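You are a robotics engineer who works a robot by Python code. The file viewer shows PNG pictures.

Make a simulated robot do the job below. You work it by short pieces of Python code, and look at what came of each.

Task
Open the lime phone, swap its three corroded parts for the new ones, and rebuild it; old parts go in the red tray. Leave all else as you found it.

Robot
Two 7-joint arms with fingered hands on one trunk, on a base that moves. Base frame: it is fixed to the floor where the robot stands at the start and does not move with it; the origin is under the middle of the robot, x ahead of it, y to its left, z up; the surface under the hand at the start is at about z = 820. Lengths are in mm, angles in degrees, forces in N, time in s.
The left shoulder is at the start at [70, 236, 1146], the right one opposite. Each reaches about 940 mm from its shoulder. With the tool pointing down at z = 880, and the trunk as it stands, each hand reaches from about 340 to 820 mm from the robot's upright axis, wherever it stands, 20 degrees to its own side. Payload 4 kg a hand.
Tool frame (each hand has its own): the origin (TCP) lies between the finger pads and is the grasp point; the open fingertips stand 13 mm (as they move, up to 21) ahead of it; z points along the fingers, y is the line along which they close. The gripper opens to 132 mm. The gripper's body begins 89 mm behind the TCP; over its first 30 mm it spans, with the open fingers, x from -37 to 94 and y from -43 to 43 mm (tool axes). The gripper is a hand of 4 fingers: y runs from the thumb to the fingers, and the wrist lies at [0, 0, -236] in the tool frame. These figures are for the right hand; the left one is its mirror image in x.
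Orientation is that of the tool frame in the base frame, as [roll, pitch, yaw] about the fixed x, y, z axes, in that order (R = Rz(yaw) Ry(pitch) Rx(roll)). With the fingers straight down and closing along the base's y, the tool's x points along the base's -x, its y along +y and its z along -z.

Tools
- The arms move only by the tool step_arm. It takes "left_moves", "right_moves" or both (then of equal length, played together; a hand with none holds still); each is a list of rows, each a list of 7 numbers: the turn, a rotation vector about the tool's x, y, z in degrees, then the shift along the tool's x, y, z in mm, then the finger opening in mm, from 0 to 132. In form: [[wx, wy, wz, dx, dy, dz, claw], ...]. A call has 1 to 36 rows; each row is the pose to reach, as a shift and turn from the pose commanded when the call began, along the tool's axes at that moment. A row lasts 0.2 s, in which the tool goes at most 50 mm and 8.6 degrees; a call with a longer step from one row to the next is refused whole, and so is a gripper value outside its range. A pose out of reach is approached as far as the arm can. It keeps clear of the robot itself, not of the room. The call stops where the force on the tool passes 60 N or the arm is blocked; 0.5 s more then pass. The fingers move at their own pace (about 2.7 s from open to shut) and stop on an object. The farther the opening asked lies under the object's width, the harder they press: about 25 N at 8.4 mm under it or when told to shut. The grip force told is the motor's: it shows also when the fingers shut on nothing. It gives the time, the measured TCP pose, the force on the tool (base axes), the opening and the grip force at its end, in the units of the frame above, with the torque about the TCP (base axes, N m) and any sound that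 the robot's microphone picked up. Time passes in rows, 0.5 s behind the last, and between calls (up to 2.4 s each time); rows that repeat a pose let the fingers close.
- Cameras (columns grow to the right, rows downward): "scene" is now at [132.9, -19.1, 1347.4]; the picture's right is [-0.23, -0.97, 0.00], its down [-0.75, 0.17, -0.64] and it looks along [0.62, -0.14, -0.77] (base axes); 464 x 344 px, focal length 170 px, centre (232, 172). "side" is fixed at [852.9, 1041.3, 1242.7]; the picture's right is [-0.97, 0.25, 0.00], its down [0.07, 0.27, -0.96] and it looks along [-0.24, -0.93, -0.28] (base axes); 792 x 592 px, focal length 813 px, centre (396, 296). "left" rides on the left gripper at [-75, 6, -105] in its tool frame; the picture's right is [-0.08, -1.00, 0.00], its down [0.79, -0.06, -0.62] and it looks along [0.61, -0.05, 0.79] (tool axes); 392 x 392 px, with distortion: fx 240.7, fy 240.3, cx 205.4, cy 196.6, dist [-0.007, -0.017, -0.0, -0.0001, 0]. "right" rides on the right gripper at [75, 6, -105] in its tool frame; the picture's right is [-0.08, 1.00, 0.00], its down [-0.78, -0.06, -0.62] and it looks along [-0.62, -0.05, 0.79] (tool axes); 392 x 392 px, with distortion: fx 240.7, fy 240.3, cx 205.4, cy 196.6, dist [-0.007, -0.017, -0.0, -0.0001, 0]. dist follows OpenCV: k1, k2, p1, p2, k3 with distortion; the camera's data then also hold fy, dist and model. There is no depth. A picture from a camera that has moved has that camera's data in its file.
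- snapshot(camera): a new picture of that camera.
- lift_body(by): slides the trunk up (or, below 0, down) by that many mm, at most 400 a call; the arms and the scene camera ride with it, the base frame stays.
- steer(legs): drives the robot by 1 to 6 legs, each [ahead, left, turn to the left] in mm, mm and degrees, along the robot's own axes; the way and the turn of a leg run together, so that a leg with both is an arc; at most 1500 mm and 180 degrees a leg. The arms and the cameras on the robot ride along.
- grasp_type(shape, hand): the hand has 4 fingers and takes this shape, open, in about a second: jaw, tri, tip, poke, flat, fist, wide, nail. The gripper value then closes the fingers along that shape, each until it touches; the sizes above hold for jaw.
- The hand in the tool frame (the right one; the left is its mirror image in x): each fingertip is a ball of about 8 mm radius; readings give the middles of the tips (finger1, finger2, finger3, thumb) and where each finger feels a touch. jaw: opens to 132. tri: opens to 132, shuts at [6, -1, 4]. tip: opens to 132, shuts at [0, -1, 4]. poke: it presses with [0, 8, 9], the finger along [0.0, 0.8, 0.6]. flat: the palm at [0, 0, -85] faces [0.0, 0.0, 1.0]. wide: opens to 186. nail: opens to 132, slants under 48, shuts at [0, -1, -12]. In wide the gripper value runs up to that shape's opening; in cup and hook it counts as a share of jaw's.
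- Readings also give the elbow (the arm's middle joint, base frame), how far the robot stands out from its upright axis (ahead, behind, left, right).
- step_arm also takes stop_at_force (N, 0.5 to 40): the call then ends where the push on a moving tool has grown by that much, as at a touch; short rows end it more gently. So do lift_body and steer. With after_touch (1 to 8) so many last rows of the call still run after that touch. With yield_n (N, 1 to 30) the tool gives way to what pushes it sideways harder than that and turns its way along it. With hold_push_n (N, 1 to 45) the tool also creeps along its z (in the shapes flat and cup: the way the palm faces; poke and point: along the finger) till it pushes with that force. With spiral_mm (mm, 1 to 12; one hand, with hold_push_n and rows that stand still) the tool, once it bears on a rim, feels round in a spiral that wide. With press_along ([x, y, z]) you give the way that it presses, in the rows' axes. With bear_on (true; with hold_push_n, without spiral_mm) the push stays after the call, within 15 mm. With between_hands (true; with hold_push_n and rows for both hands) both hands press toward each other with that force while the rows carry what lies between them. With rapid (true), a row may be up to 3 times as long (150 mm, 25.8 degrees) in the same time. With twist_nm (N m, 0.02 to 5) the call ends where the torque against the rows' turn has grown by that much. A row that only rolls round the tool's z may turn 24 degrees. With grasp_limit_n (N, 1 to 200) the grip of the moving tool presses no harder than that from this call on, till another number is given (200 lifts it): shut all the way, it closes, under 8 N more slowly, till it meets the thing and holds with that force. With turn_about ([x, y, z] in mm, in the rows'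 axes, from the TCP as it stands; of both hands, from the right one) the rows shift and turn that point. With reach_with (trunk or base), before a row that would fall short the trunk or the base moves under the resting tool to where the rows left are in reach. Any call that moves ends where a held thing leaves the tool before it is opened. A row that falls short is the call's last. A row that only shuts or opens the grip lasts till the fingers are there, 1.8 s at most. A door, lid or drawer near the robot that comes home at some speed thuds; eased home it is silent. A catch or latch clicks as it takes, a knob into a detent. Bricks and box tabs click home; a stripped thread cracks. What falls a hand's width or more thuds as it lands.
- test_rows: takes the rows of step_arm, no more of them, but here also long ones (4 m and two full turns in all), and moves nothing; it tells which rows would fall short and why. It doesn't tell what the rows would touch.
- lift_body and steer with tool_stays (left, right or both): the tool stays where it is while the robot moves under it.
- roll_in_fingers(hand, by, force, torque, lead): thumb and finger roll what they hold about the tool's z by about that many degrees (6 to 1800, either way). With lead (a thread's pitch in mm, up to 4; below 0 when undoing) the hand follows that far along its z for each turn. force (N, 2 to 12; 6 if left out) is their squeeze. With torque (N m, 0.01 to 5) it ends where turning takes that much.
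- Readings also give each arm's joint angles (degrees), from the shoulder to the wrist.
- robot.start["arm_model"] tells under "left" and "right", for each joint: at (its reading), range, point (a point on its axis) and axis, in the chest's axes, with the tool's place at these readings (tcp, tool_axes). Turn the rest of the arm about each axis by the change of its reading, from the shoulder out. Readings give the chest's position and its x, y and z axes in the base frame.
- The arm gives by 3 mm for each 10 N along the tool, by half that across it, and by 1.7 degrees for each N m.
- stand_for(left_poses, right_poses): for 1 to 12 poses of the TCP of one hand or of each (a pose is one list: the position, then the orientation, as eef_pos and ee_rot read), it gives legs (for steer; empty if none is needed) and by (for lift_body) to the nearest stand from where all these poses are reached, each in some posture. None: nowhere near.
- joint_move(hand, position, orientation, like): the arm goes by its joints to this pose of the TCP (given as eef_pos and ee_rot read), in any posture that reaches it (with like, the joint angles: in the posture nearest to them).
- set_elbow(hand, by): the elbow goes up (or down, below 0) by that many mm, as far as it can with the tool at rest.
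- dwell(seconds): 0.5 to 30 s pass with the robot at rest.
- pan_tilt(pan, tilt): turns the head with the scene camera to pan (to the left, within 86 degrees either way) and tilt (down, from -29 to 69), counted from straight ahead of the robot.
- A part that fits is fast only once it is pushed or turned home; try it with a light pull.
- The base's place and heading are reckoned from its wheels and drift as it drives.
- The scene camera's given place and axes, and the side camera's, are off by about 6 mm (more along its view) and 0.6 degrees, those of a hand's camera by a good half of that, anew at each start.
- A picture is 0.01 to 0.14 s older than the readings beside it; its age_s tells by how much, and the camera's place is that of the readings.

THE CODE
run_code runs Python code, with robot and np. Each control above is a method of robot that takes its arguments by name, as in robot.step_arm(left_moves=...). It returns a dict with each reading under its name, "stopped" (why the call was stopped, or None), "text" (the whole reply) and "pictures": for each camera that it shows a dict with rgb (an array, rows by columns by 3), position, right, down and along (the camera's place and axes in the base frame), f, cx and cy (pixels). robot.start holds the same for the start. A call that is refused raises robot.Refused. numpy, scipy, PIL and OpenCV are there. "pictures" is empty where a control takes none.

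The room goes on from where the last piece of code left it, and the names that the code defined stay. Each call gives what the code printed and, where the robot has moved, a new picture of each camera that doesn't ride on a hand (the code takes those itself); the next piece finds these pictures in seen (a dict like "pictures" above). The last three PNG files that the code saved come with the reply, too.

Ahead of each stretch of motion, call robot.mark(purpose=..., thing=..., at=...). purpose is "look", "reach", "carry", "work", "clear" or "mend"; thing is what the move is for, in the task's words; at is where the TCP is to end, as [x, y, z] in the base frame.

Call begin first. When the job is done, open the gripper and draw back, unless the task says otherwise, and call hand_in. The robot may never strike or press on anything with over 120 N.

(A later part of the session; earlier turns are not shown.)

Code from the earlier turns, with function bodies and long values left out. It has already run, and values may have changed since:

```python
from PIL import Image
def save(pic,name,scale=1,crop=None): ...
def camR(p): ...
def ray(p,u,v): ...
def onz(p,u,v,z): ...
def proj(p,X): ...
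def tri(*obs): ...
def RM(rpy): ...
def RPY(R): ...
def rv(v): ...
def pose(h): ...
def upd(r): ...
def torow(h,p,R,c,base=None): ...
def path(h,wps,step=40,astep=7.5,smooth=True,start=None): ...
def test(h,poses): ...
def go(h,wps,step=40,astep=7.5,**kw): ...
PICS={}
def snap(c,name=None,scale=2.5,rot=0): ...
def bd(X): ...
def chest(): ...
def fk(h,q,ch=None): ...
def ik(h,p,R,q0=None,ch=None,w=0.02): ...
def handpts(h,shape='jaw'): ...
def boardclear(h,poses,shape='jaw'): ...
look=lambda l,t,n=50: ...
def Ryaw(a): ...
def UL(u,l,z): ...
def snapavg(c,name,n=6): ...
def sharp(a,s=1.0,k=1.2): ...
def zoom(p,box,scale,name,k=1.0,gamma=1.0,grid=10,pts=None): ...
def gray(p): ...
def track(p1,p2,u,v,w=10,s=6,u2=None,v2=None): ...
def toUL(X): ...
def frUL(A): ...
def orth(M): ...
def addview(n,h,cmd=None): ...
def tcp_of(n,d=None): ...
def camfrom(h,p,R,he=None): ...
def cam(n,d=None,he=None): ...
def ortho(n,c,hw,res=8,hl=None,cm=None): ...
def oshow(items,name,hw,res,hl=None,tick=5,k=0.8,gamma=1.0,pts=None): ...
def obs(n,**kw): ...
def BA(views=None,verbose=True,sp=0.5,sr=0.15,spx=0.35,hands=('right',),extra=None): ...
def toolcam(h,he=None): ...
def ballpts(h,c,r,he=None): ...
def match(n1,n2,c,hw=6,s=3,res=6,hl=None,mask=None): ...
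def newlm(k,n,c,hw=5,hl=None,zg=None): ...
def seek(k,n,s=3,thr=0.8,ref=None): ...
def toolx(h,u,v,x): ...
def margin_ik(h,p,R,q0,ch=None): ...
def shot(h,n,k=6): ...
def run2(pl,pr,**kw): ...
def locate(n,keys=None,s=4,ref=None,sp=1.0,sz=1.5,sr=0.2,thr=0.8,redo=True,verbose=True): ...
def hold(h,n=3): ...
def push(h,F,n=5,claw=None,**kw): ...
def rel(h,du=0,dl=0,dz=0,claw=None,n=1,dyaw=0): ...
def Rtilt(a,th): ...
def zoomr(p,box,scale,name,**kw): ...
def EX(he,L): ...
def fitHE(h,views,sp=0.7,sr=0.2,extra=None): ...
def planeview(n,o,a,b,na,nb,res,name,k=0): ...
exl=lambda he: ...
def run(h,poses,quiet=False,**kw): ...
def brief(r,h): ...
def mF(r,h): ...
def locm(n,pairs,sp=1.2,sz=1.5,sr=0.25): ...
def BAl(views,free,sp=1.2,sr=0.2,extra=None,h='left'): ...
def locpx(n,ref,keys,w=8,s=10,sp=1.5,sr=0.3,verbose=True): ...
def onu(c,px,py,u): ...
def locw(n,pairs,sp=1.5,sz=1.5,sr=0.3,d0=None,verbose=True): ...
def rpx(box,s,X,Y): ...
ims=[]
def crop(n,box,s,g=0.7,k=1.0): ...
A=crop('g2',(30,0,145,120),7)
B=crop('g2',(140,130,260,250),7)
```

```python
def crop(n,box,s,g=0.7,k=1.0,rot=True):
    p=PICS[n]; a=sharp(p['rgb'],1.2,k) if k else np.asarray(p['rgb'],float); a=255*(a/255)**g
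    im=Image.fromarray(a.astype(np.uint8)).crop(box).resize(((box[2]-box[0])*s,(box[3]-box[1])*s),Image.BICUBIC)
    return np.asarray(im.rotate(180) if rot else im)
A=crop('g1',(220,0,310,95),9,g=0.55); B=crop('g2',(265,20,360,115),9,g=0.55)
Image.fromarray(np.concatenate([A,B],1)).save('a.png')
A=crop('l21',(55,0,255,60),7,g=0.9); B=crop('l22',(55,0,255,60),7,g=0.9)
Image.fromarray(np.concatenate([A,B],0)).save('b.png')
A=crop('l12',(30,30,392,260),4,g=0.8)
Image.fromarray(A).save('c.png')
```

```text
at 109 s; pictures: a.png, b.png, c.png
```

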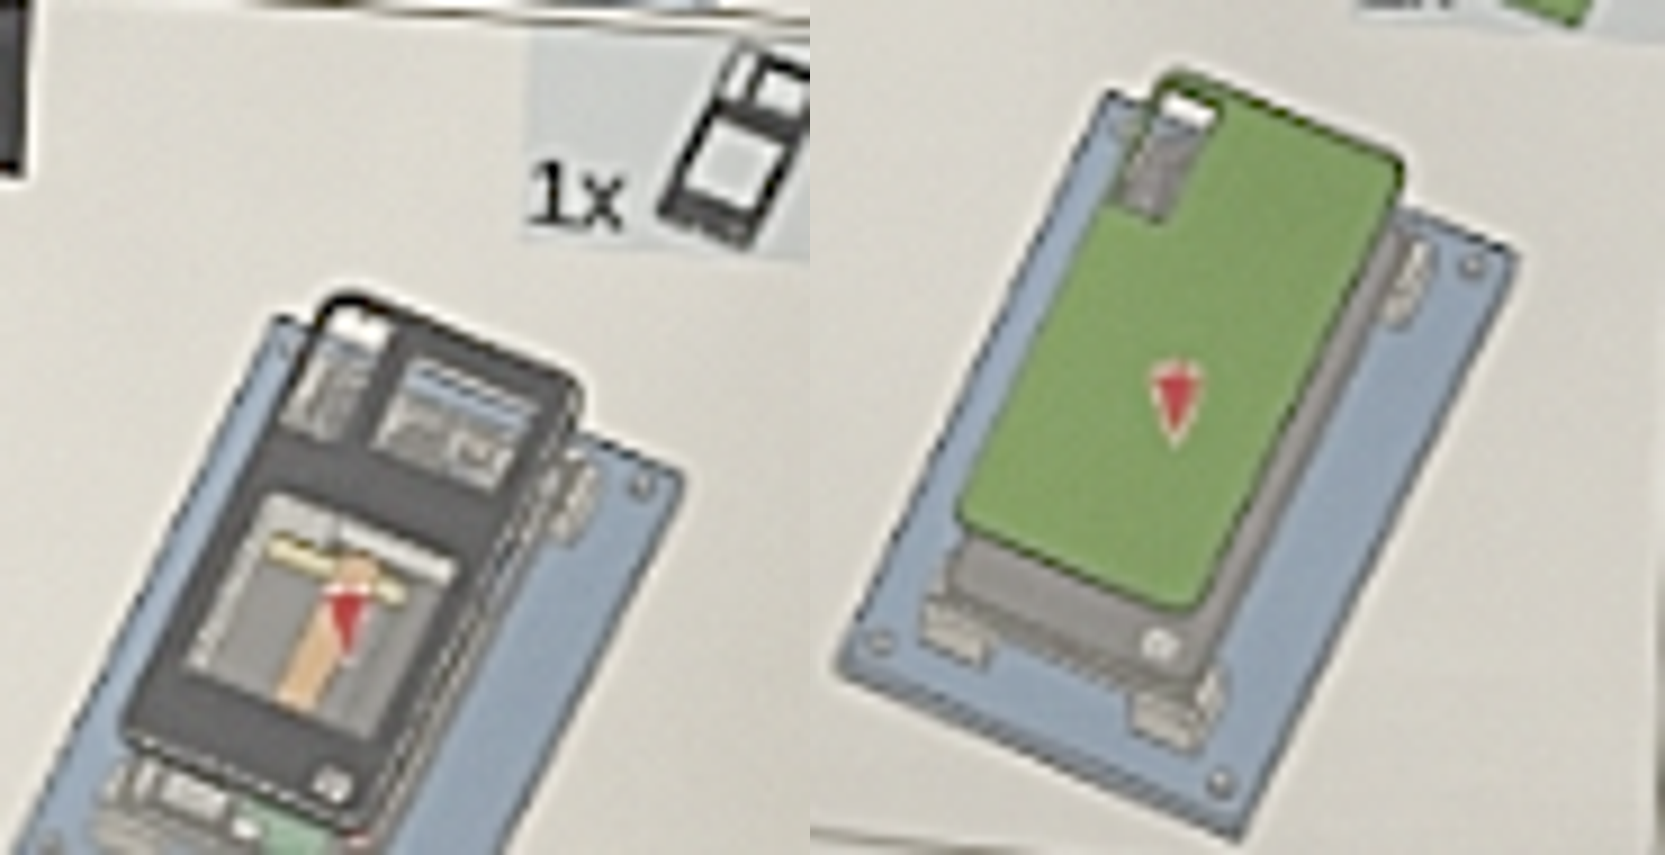

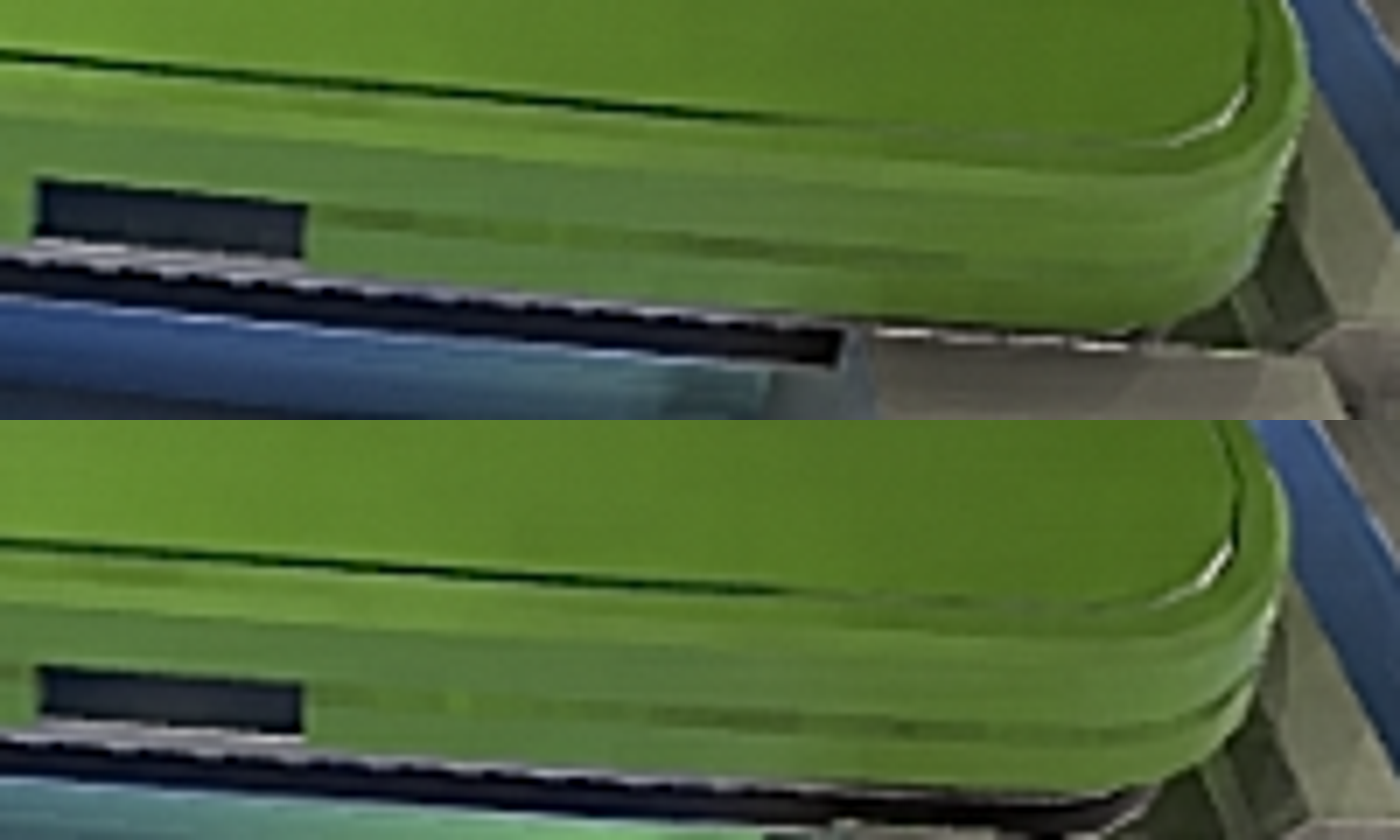

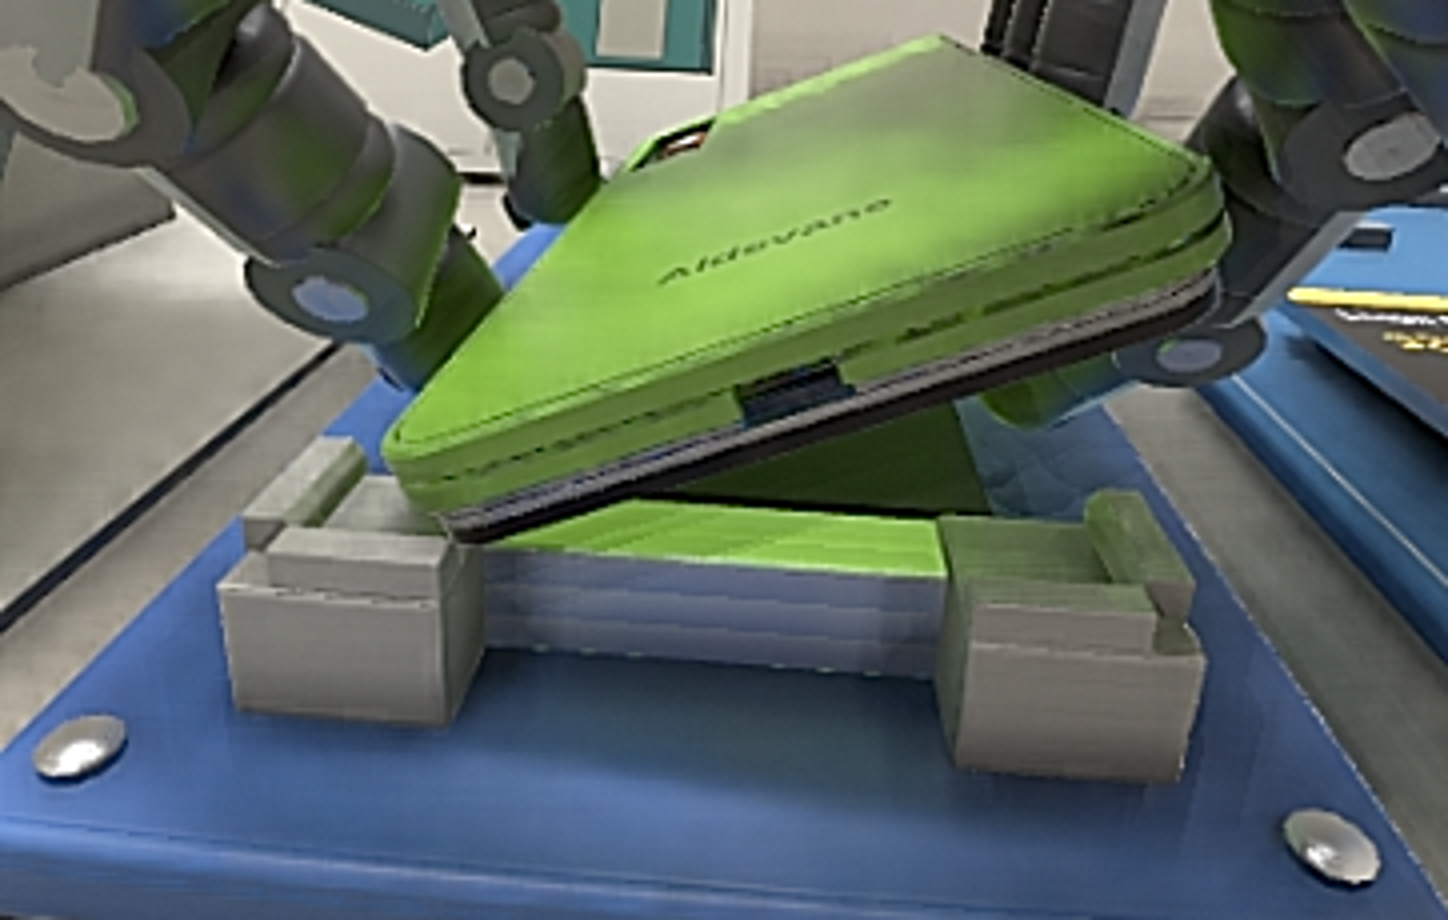

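```python
A=crop('l12',(80,170,170,240),14,g=0.9,k=0.6); Image.fromarray(A).save('a.png')
A=crop('l13',(80,170,170,240),14,g=0.9,k=0.6); Image.fromarray(A).save('b.png')
ims=[crop(n,(90,90,210,150),10,g=0.9,k=0.6) for n in ['l9','l11']]
Image.fromarray(np.concatenate(ims,0)).save('c.png')
```

```text
at 109 s; pictures: a.png, b.png, c.png
```

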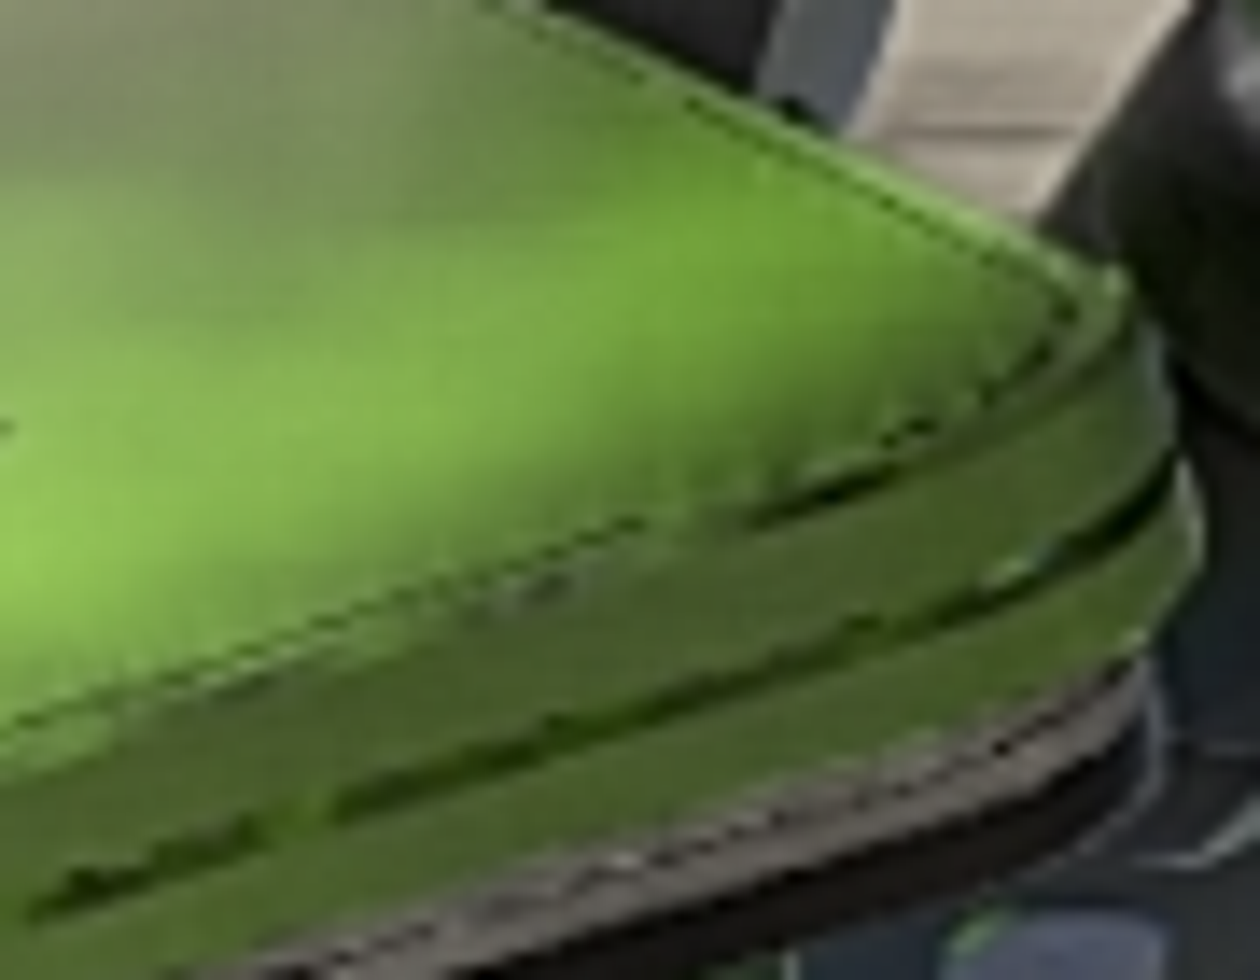

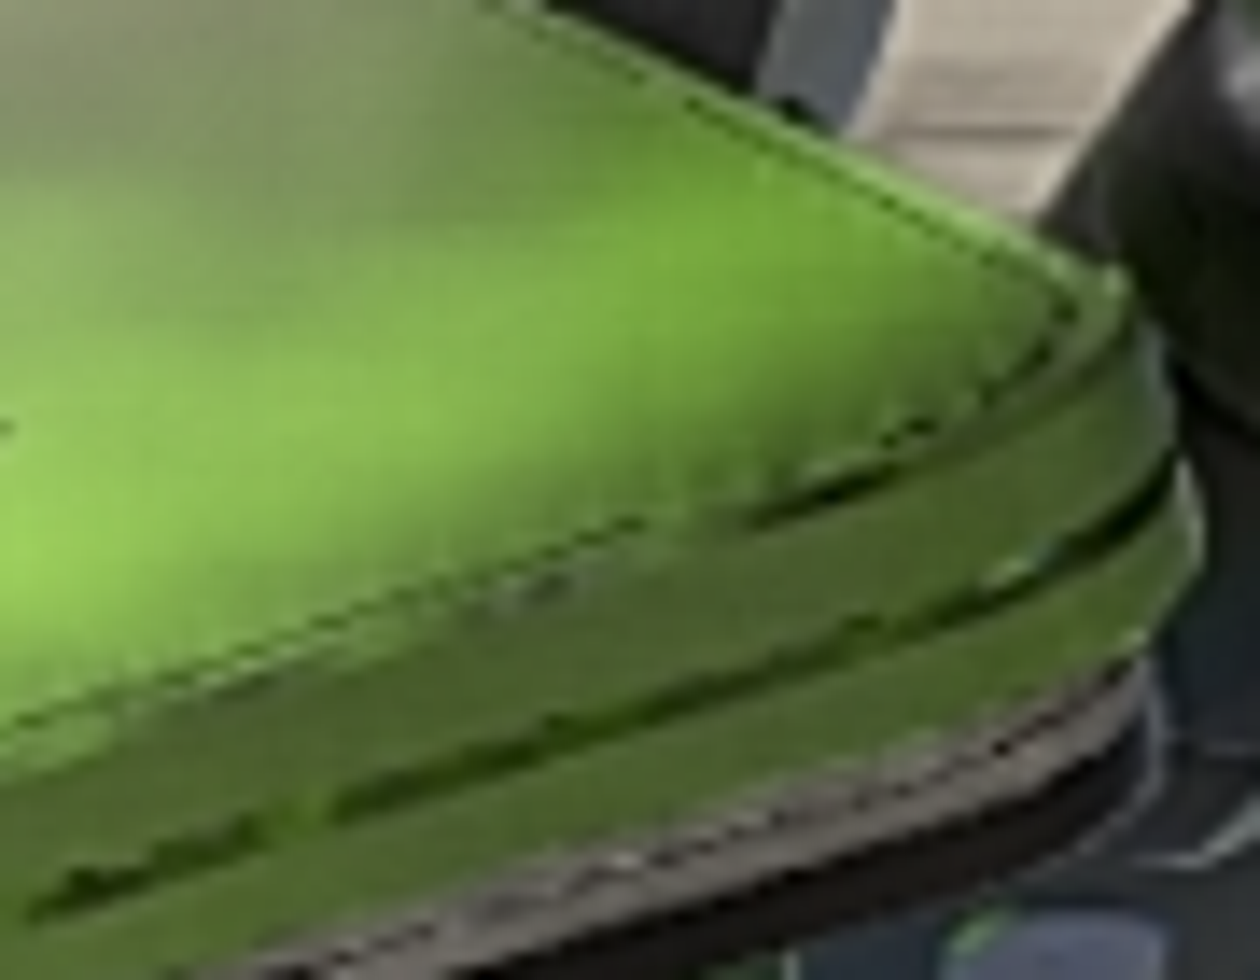

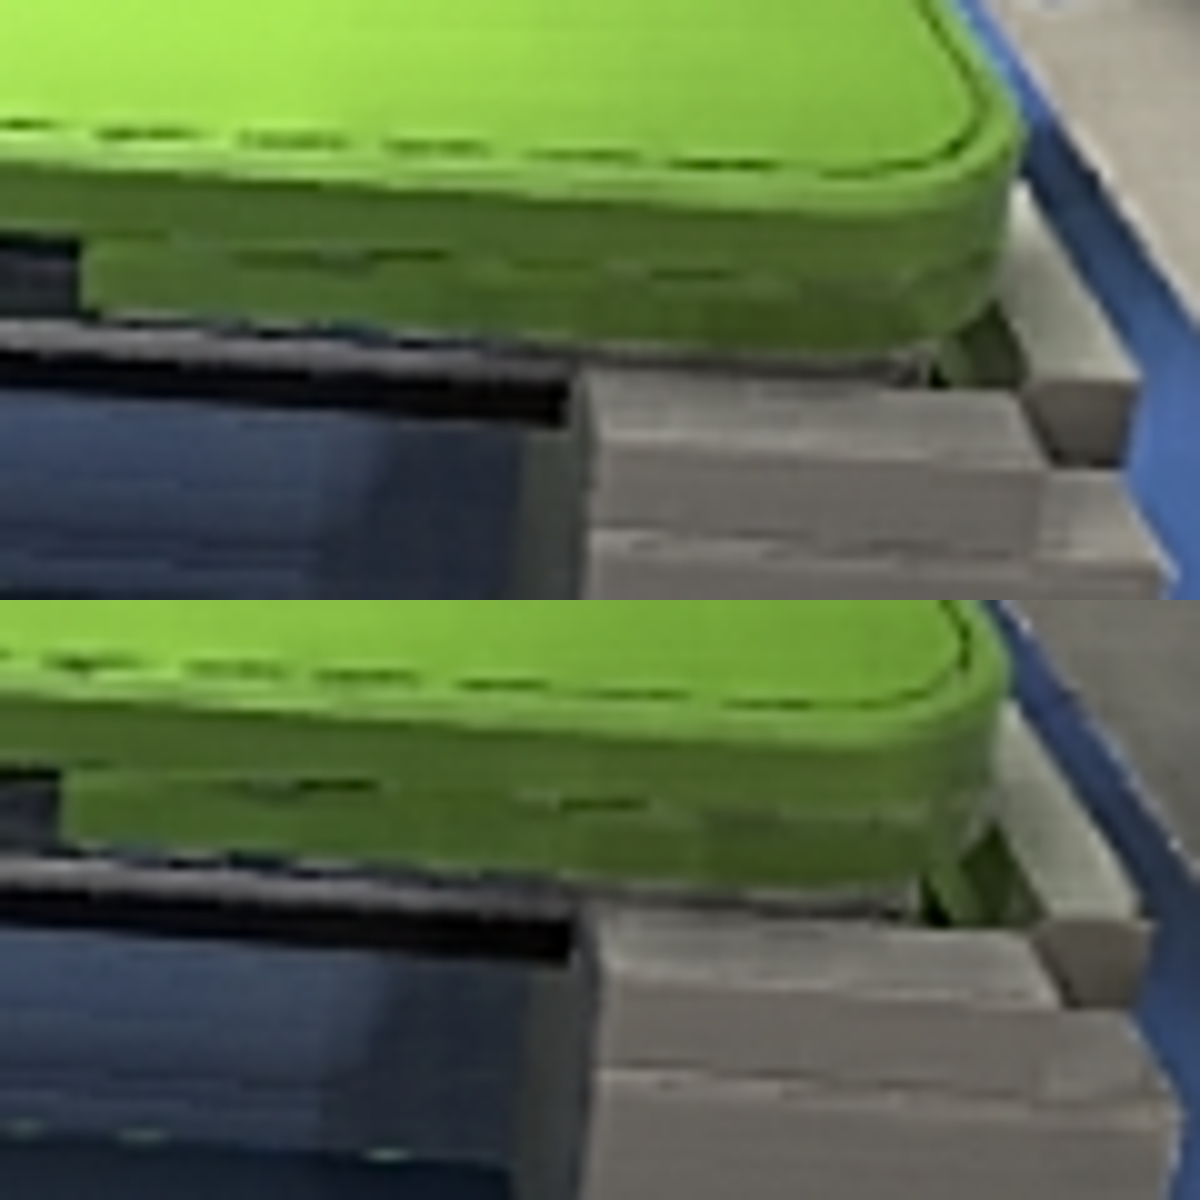

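```python
def satz(n,box,s,sat=3.5,g=0.7,k=1.2):
    a=crop(n,box,s,g=g,k=k).astype(float); 
    w=np.percentile(a.reshape(-1,3),92,axis=0); a=a/w*230
    m=a.mean(2,keepdims=True); return np.clip(m+(a-m)*sat,0,255).astype(np.uint8)
Image.fromarray(np.concatenate([satz('g1',(230,0,305,70),11),satz('g2',(272,30,355,100),11)],1)).save('a.png')
Image.fromarray(np.concatenate([satz('g2',(150,135,250,200),9),satz('g2',(160,275,235,340),9)],1)).save('b.png')
Image.fromarray(np.concatenate([satz('g2',(160,100,230,135),14),satz('g2',(260,105,300,140),14)],1)).save('c.png')
```

```text
at 109 s; pictures: a.png, b.png, c.png
```

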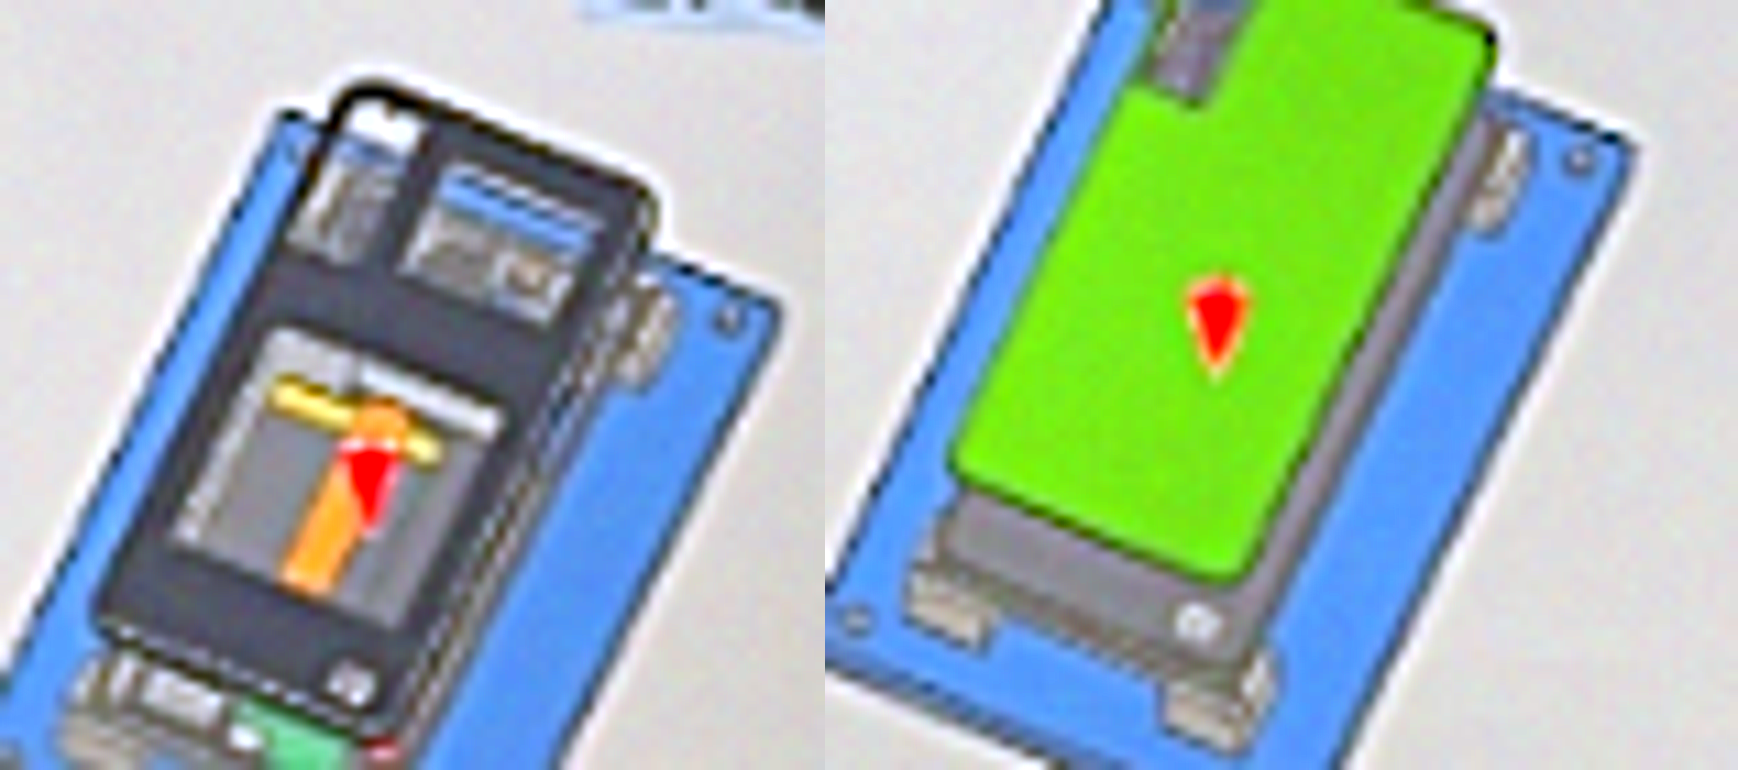

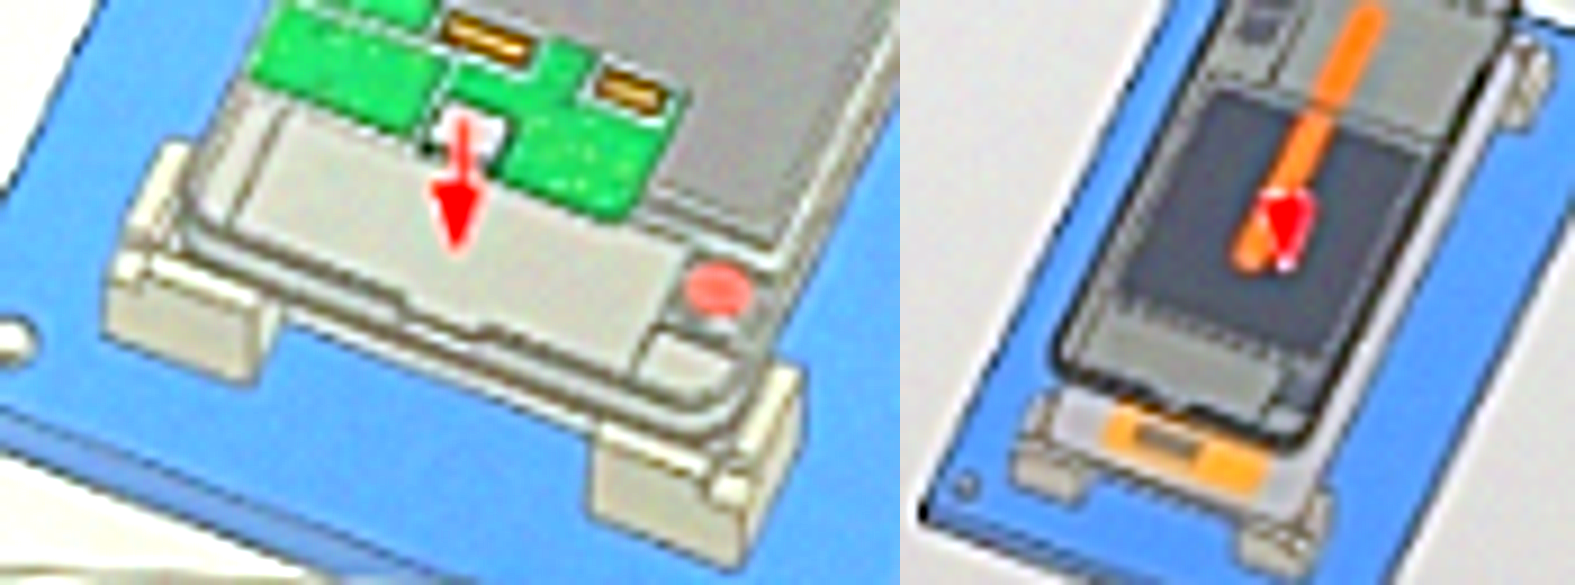

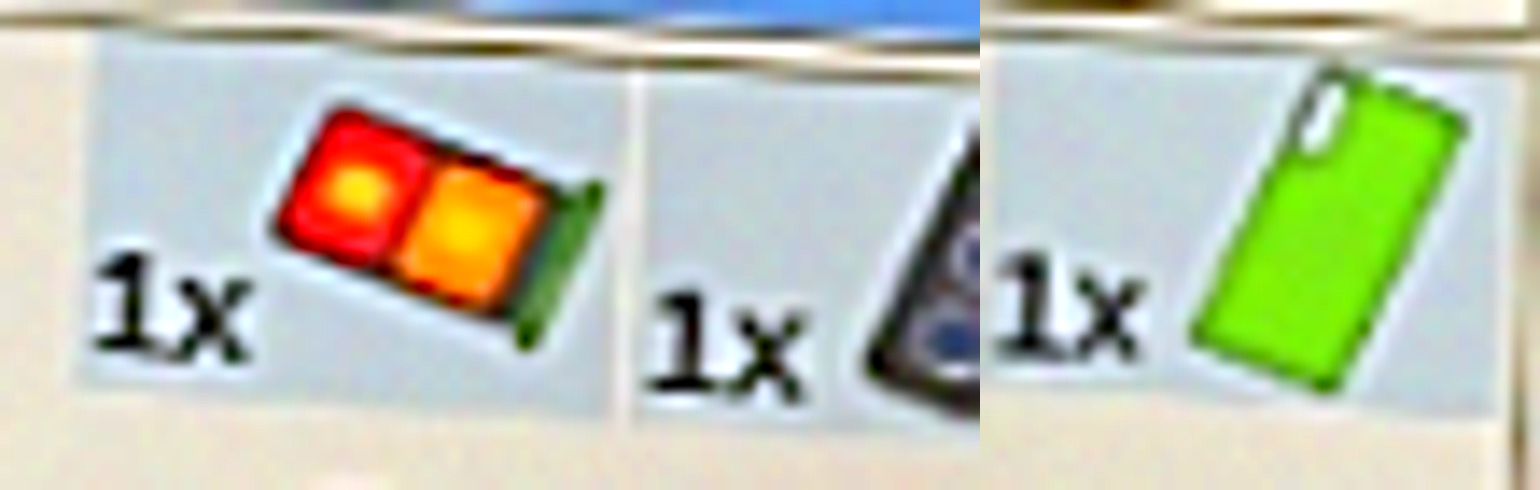

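```python
def cropw(n,c,hw=(45,45),s=8,g=0.55,k=1.2):
    q=proj(cam(n),frUL(np.array(c,float)))[0]; x,y=int(q[0]),int(q[1]); return crop(n,(x-hw[0],y-hw[1],x+hw[0],y+hw[1]),s,g=g,k=k,rot=False)
Image.fromarray(np.concatenate([cropw(n,(51,27,855),(32,48),9) for n in ['r25','r29','r30']],1)).save('a.png')
Image.fromarray(np.concatenate([cropw(n,(51,27,855),(55,25),12) for n in ['r31','r32']],0)).save('b.png')
Image.fromarray(np.concatenate([crop('l12',(205,205,250,240),18,g=0.6),crop('l17',(205,165,250,200),18,g=0.6)],1)).save('c.png')
```

```text
at 109 s; pictures: a.png, b.png, c.png
```

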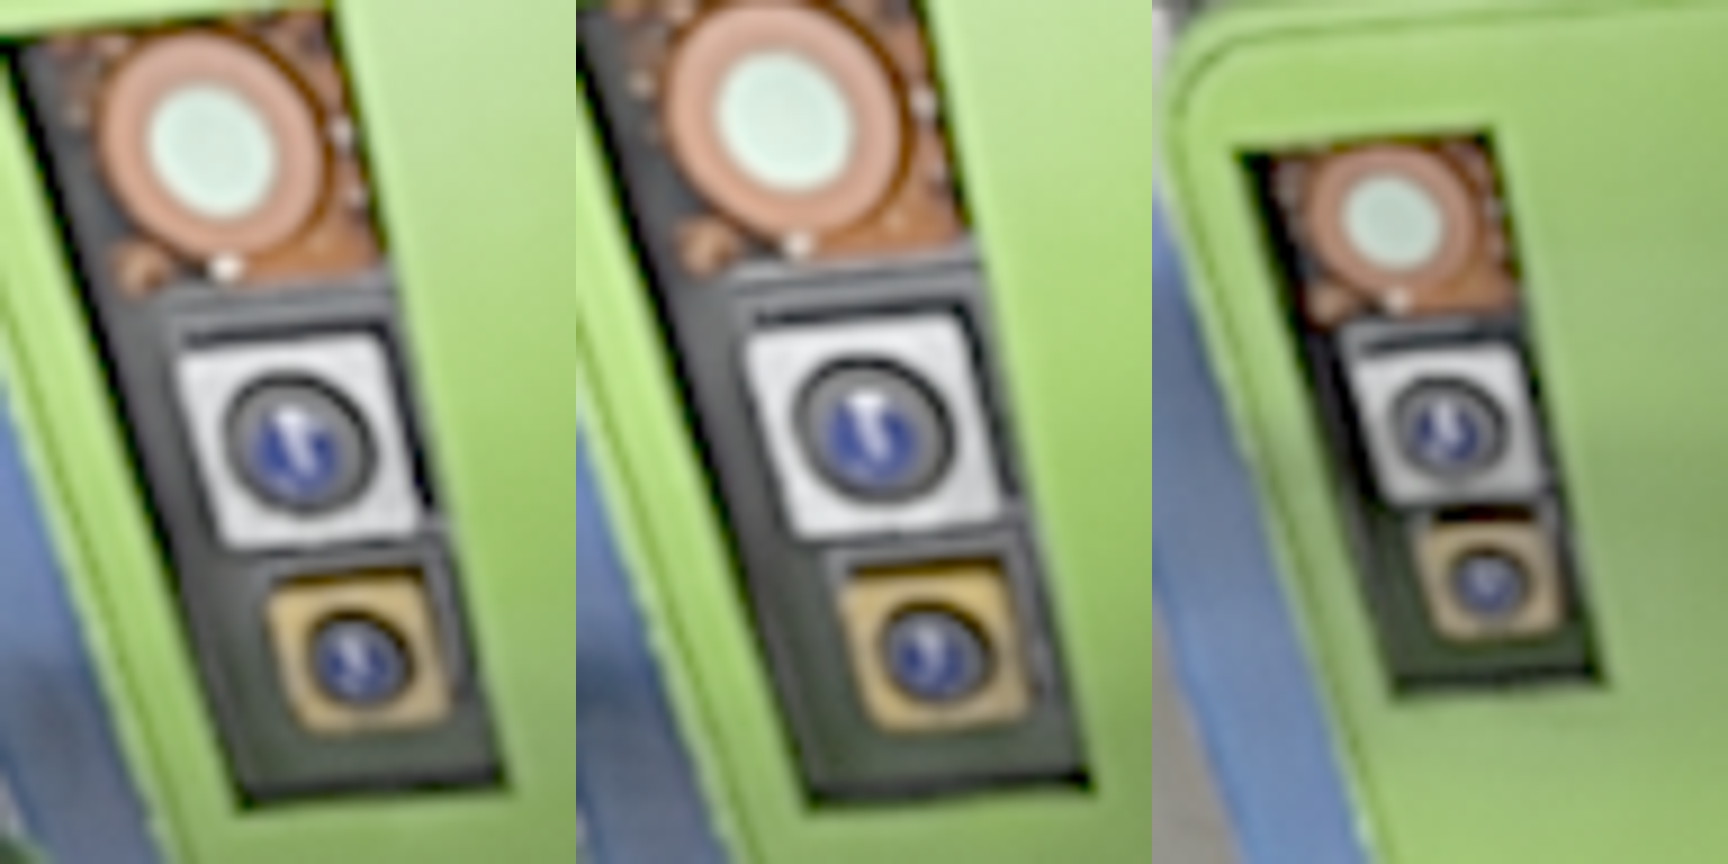

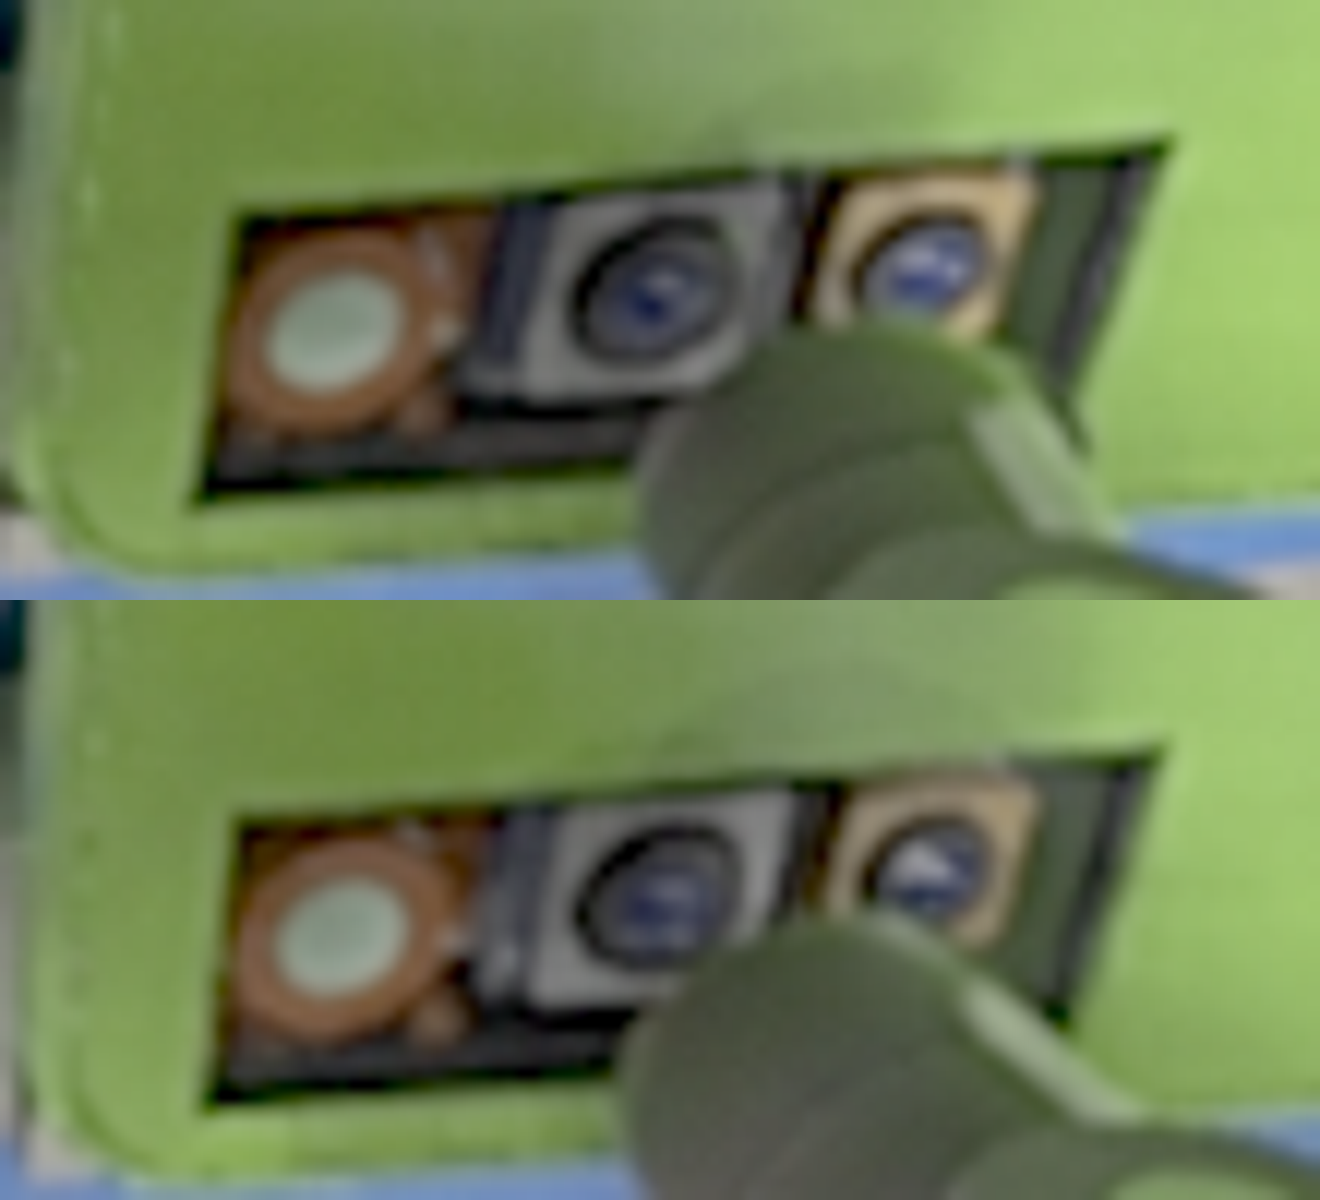

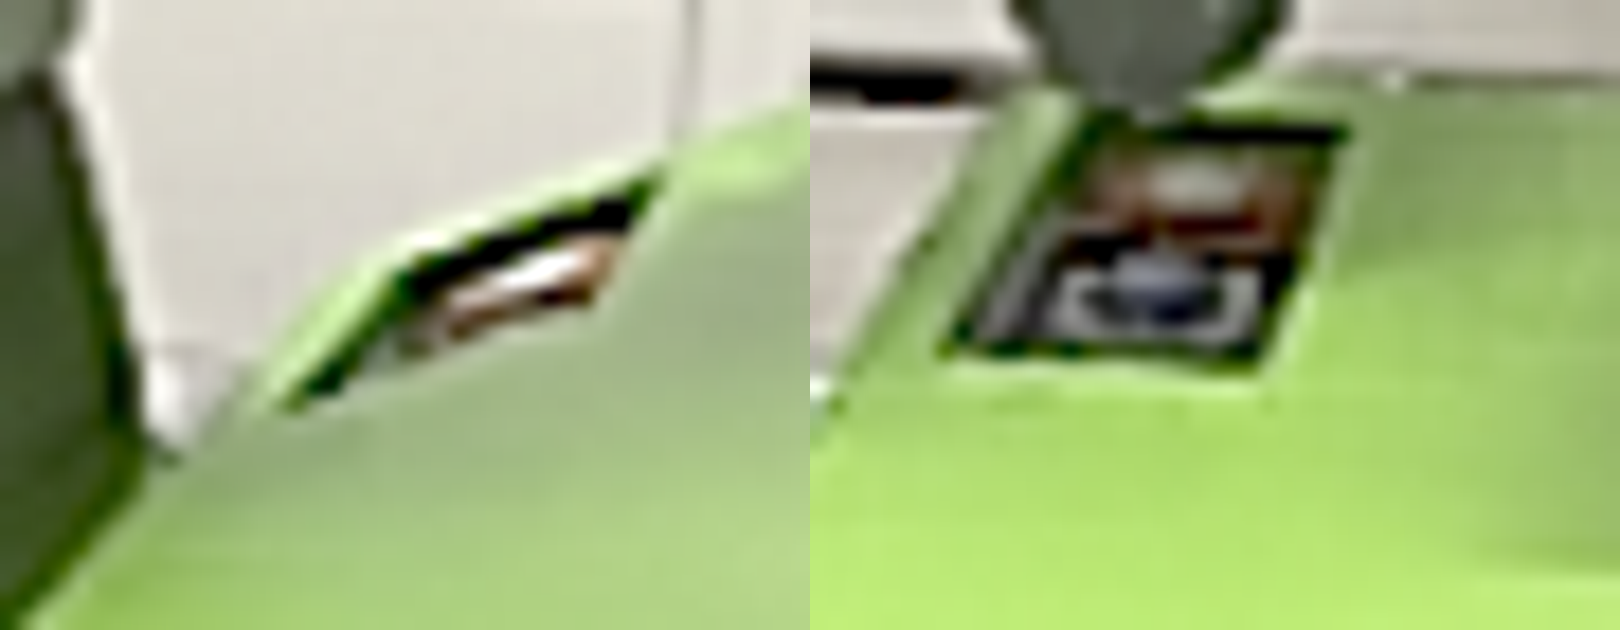

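```python
ims=[]
for n in ['r6','r14','r19','r30','r31']:
    planeview(n,(80,0,853),(0,1,0),(0,0,1),45,7,13,'t',k=0.8); ims.append(np.asarray(Image.open('t.png')))
Image.fromarray(np.concatenate(ims,0)).save('a.png')
S=np.mean([robot.snapshot(camera='side')['pictures']['side']['rgb'].astype(float) for i in range(6)],0); PICS['S']={'rgb':S}
Image.fromarray(crop('S',(370,285,420,350),14,g=0.8,rot=False)).save('b.png')
Image.fromarray(crop('r22',(130,110,330,260),7,g=0.6,rot=False)).save('c.png')
```

```text
at 109 s; pictures: a.png, b.png, c.png
```

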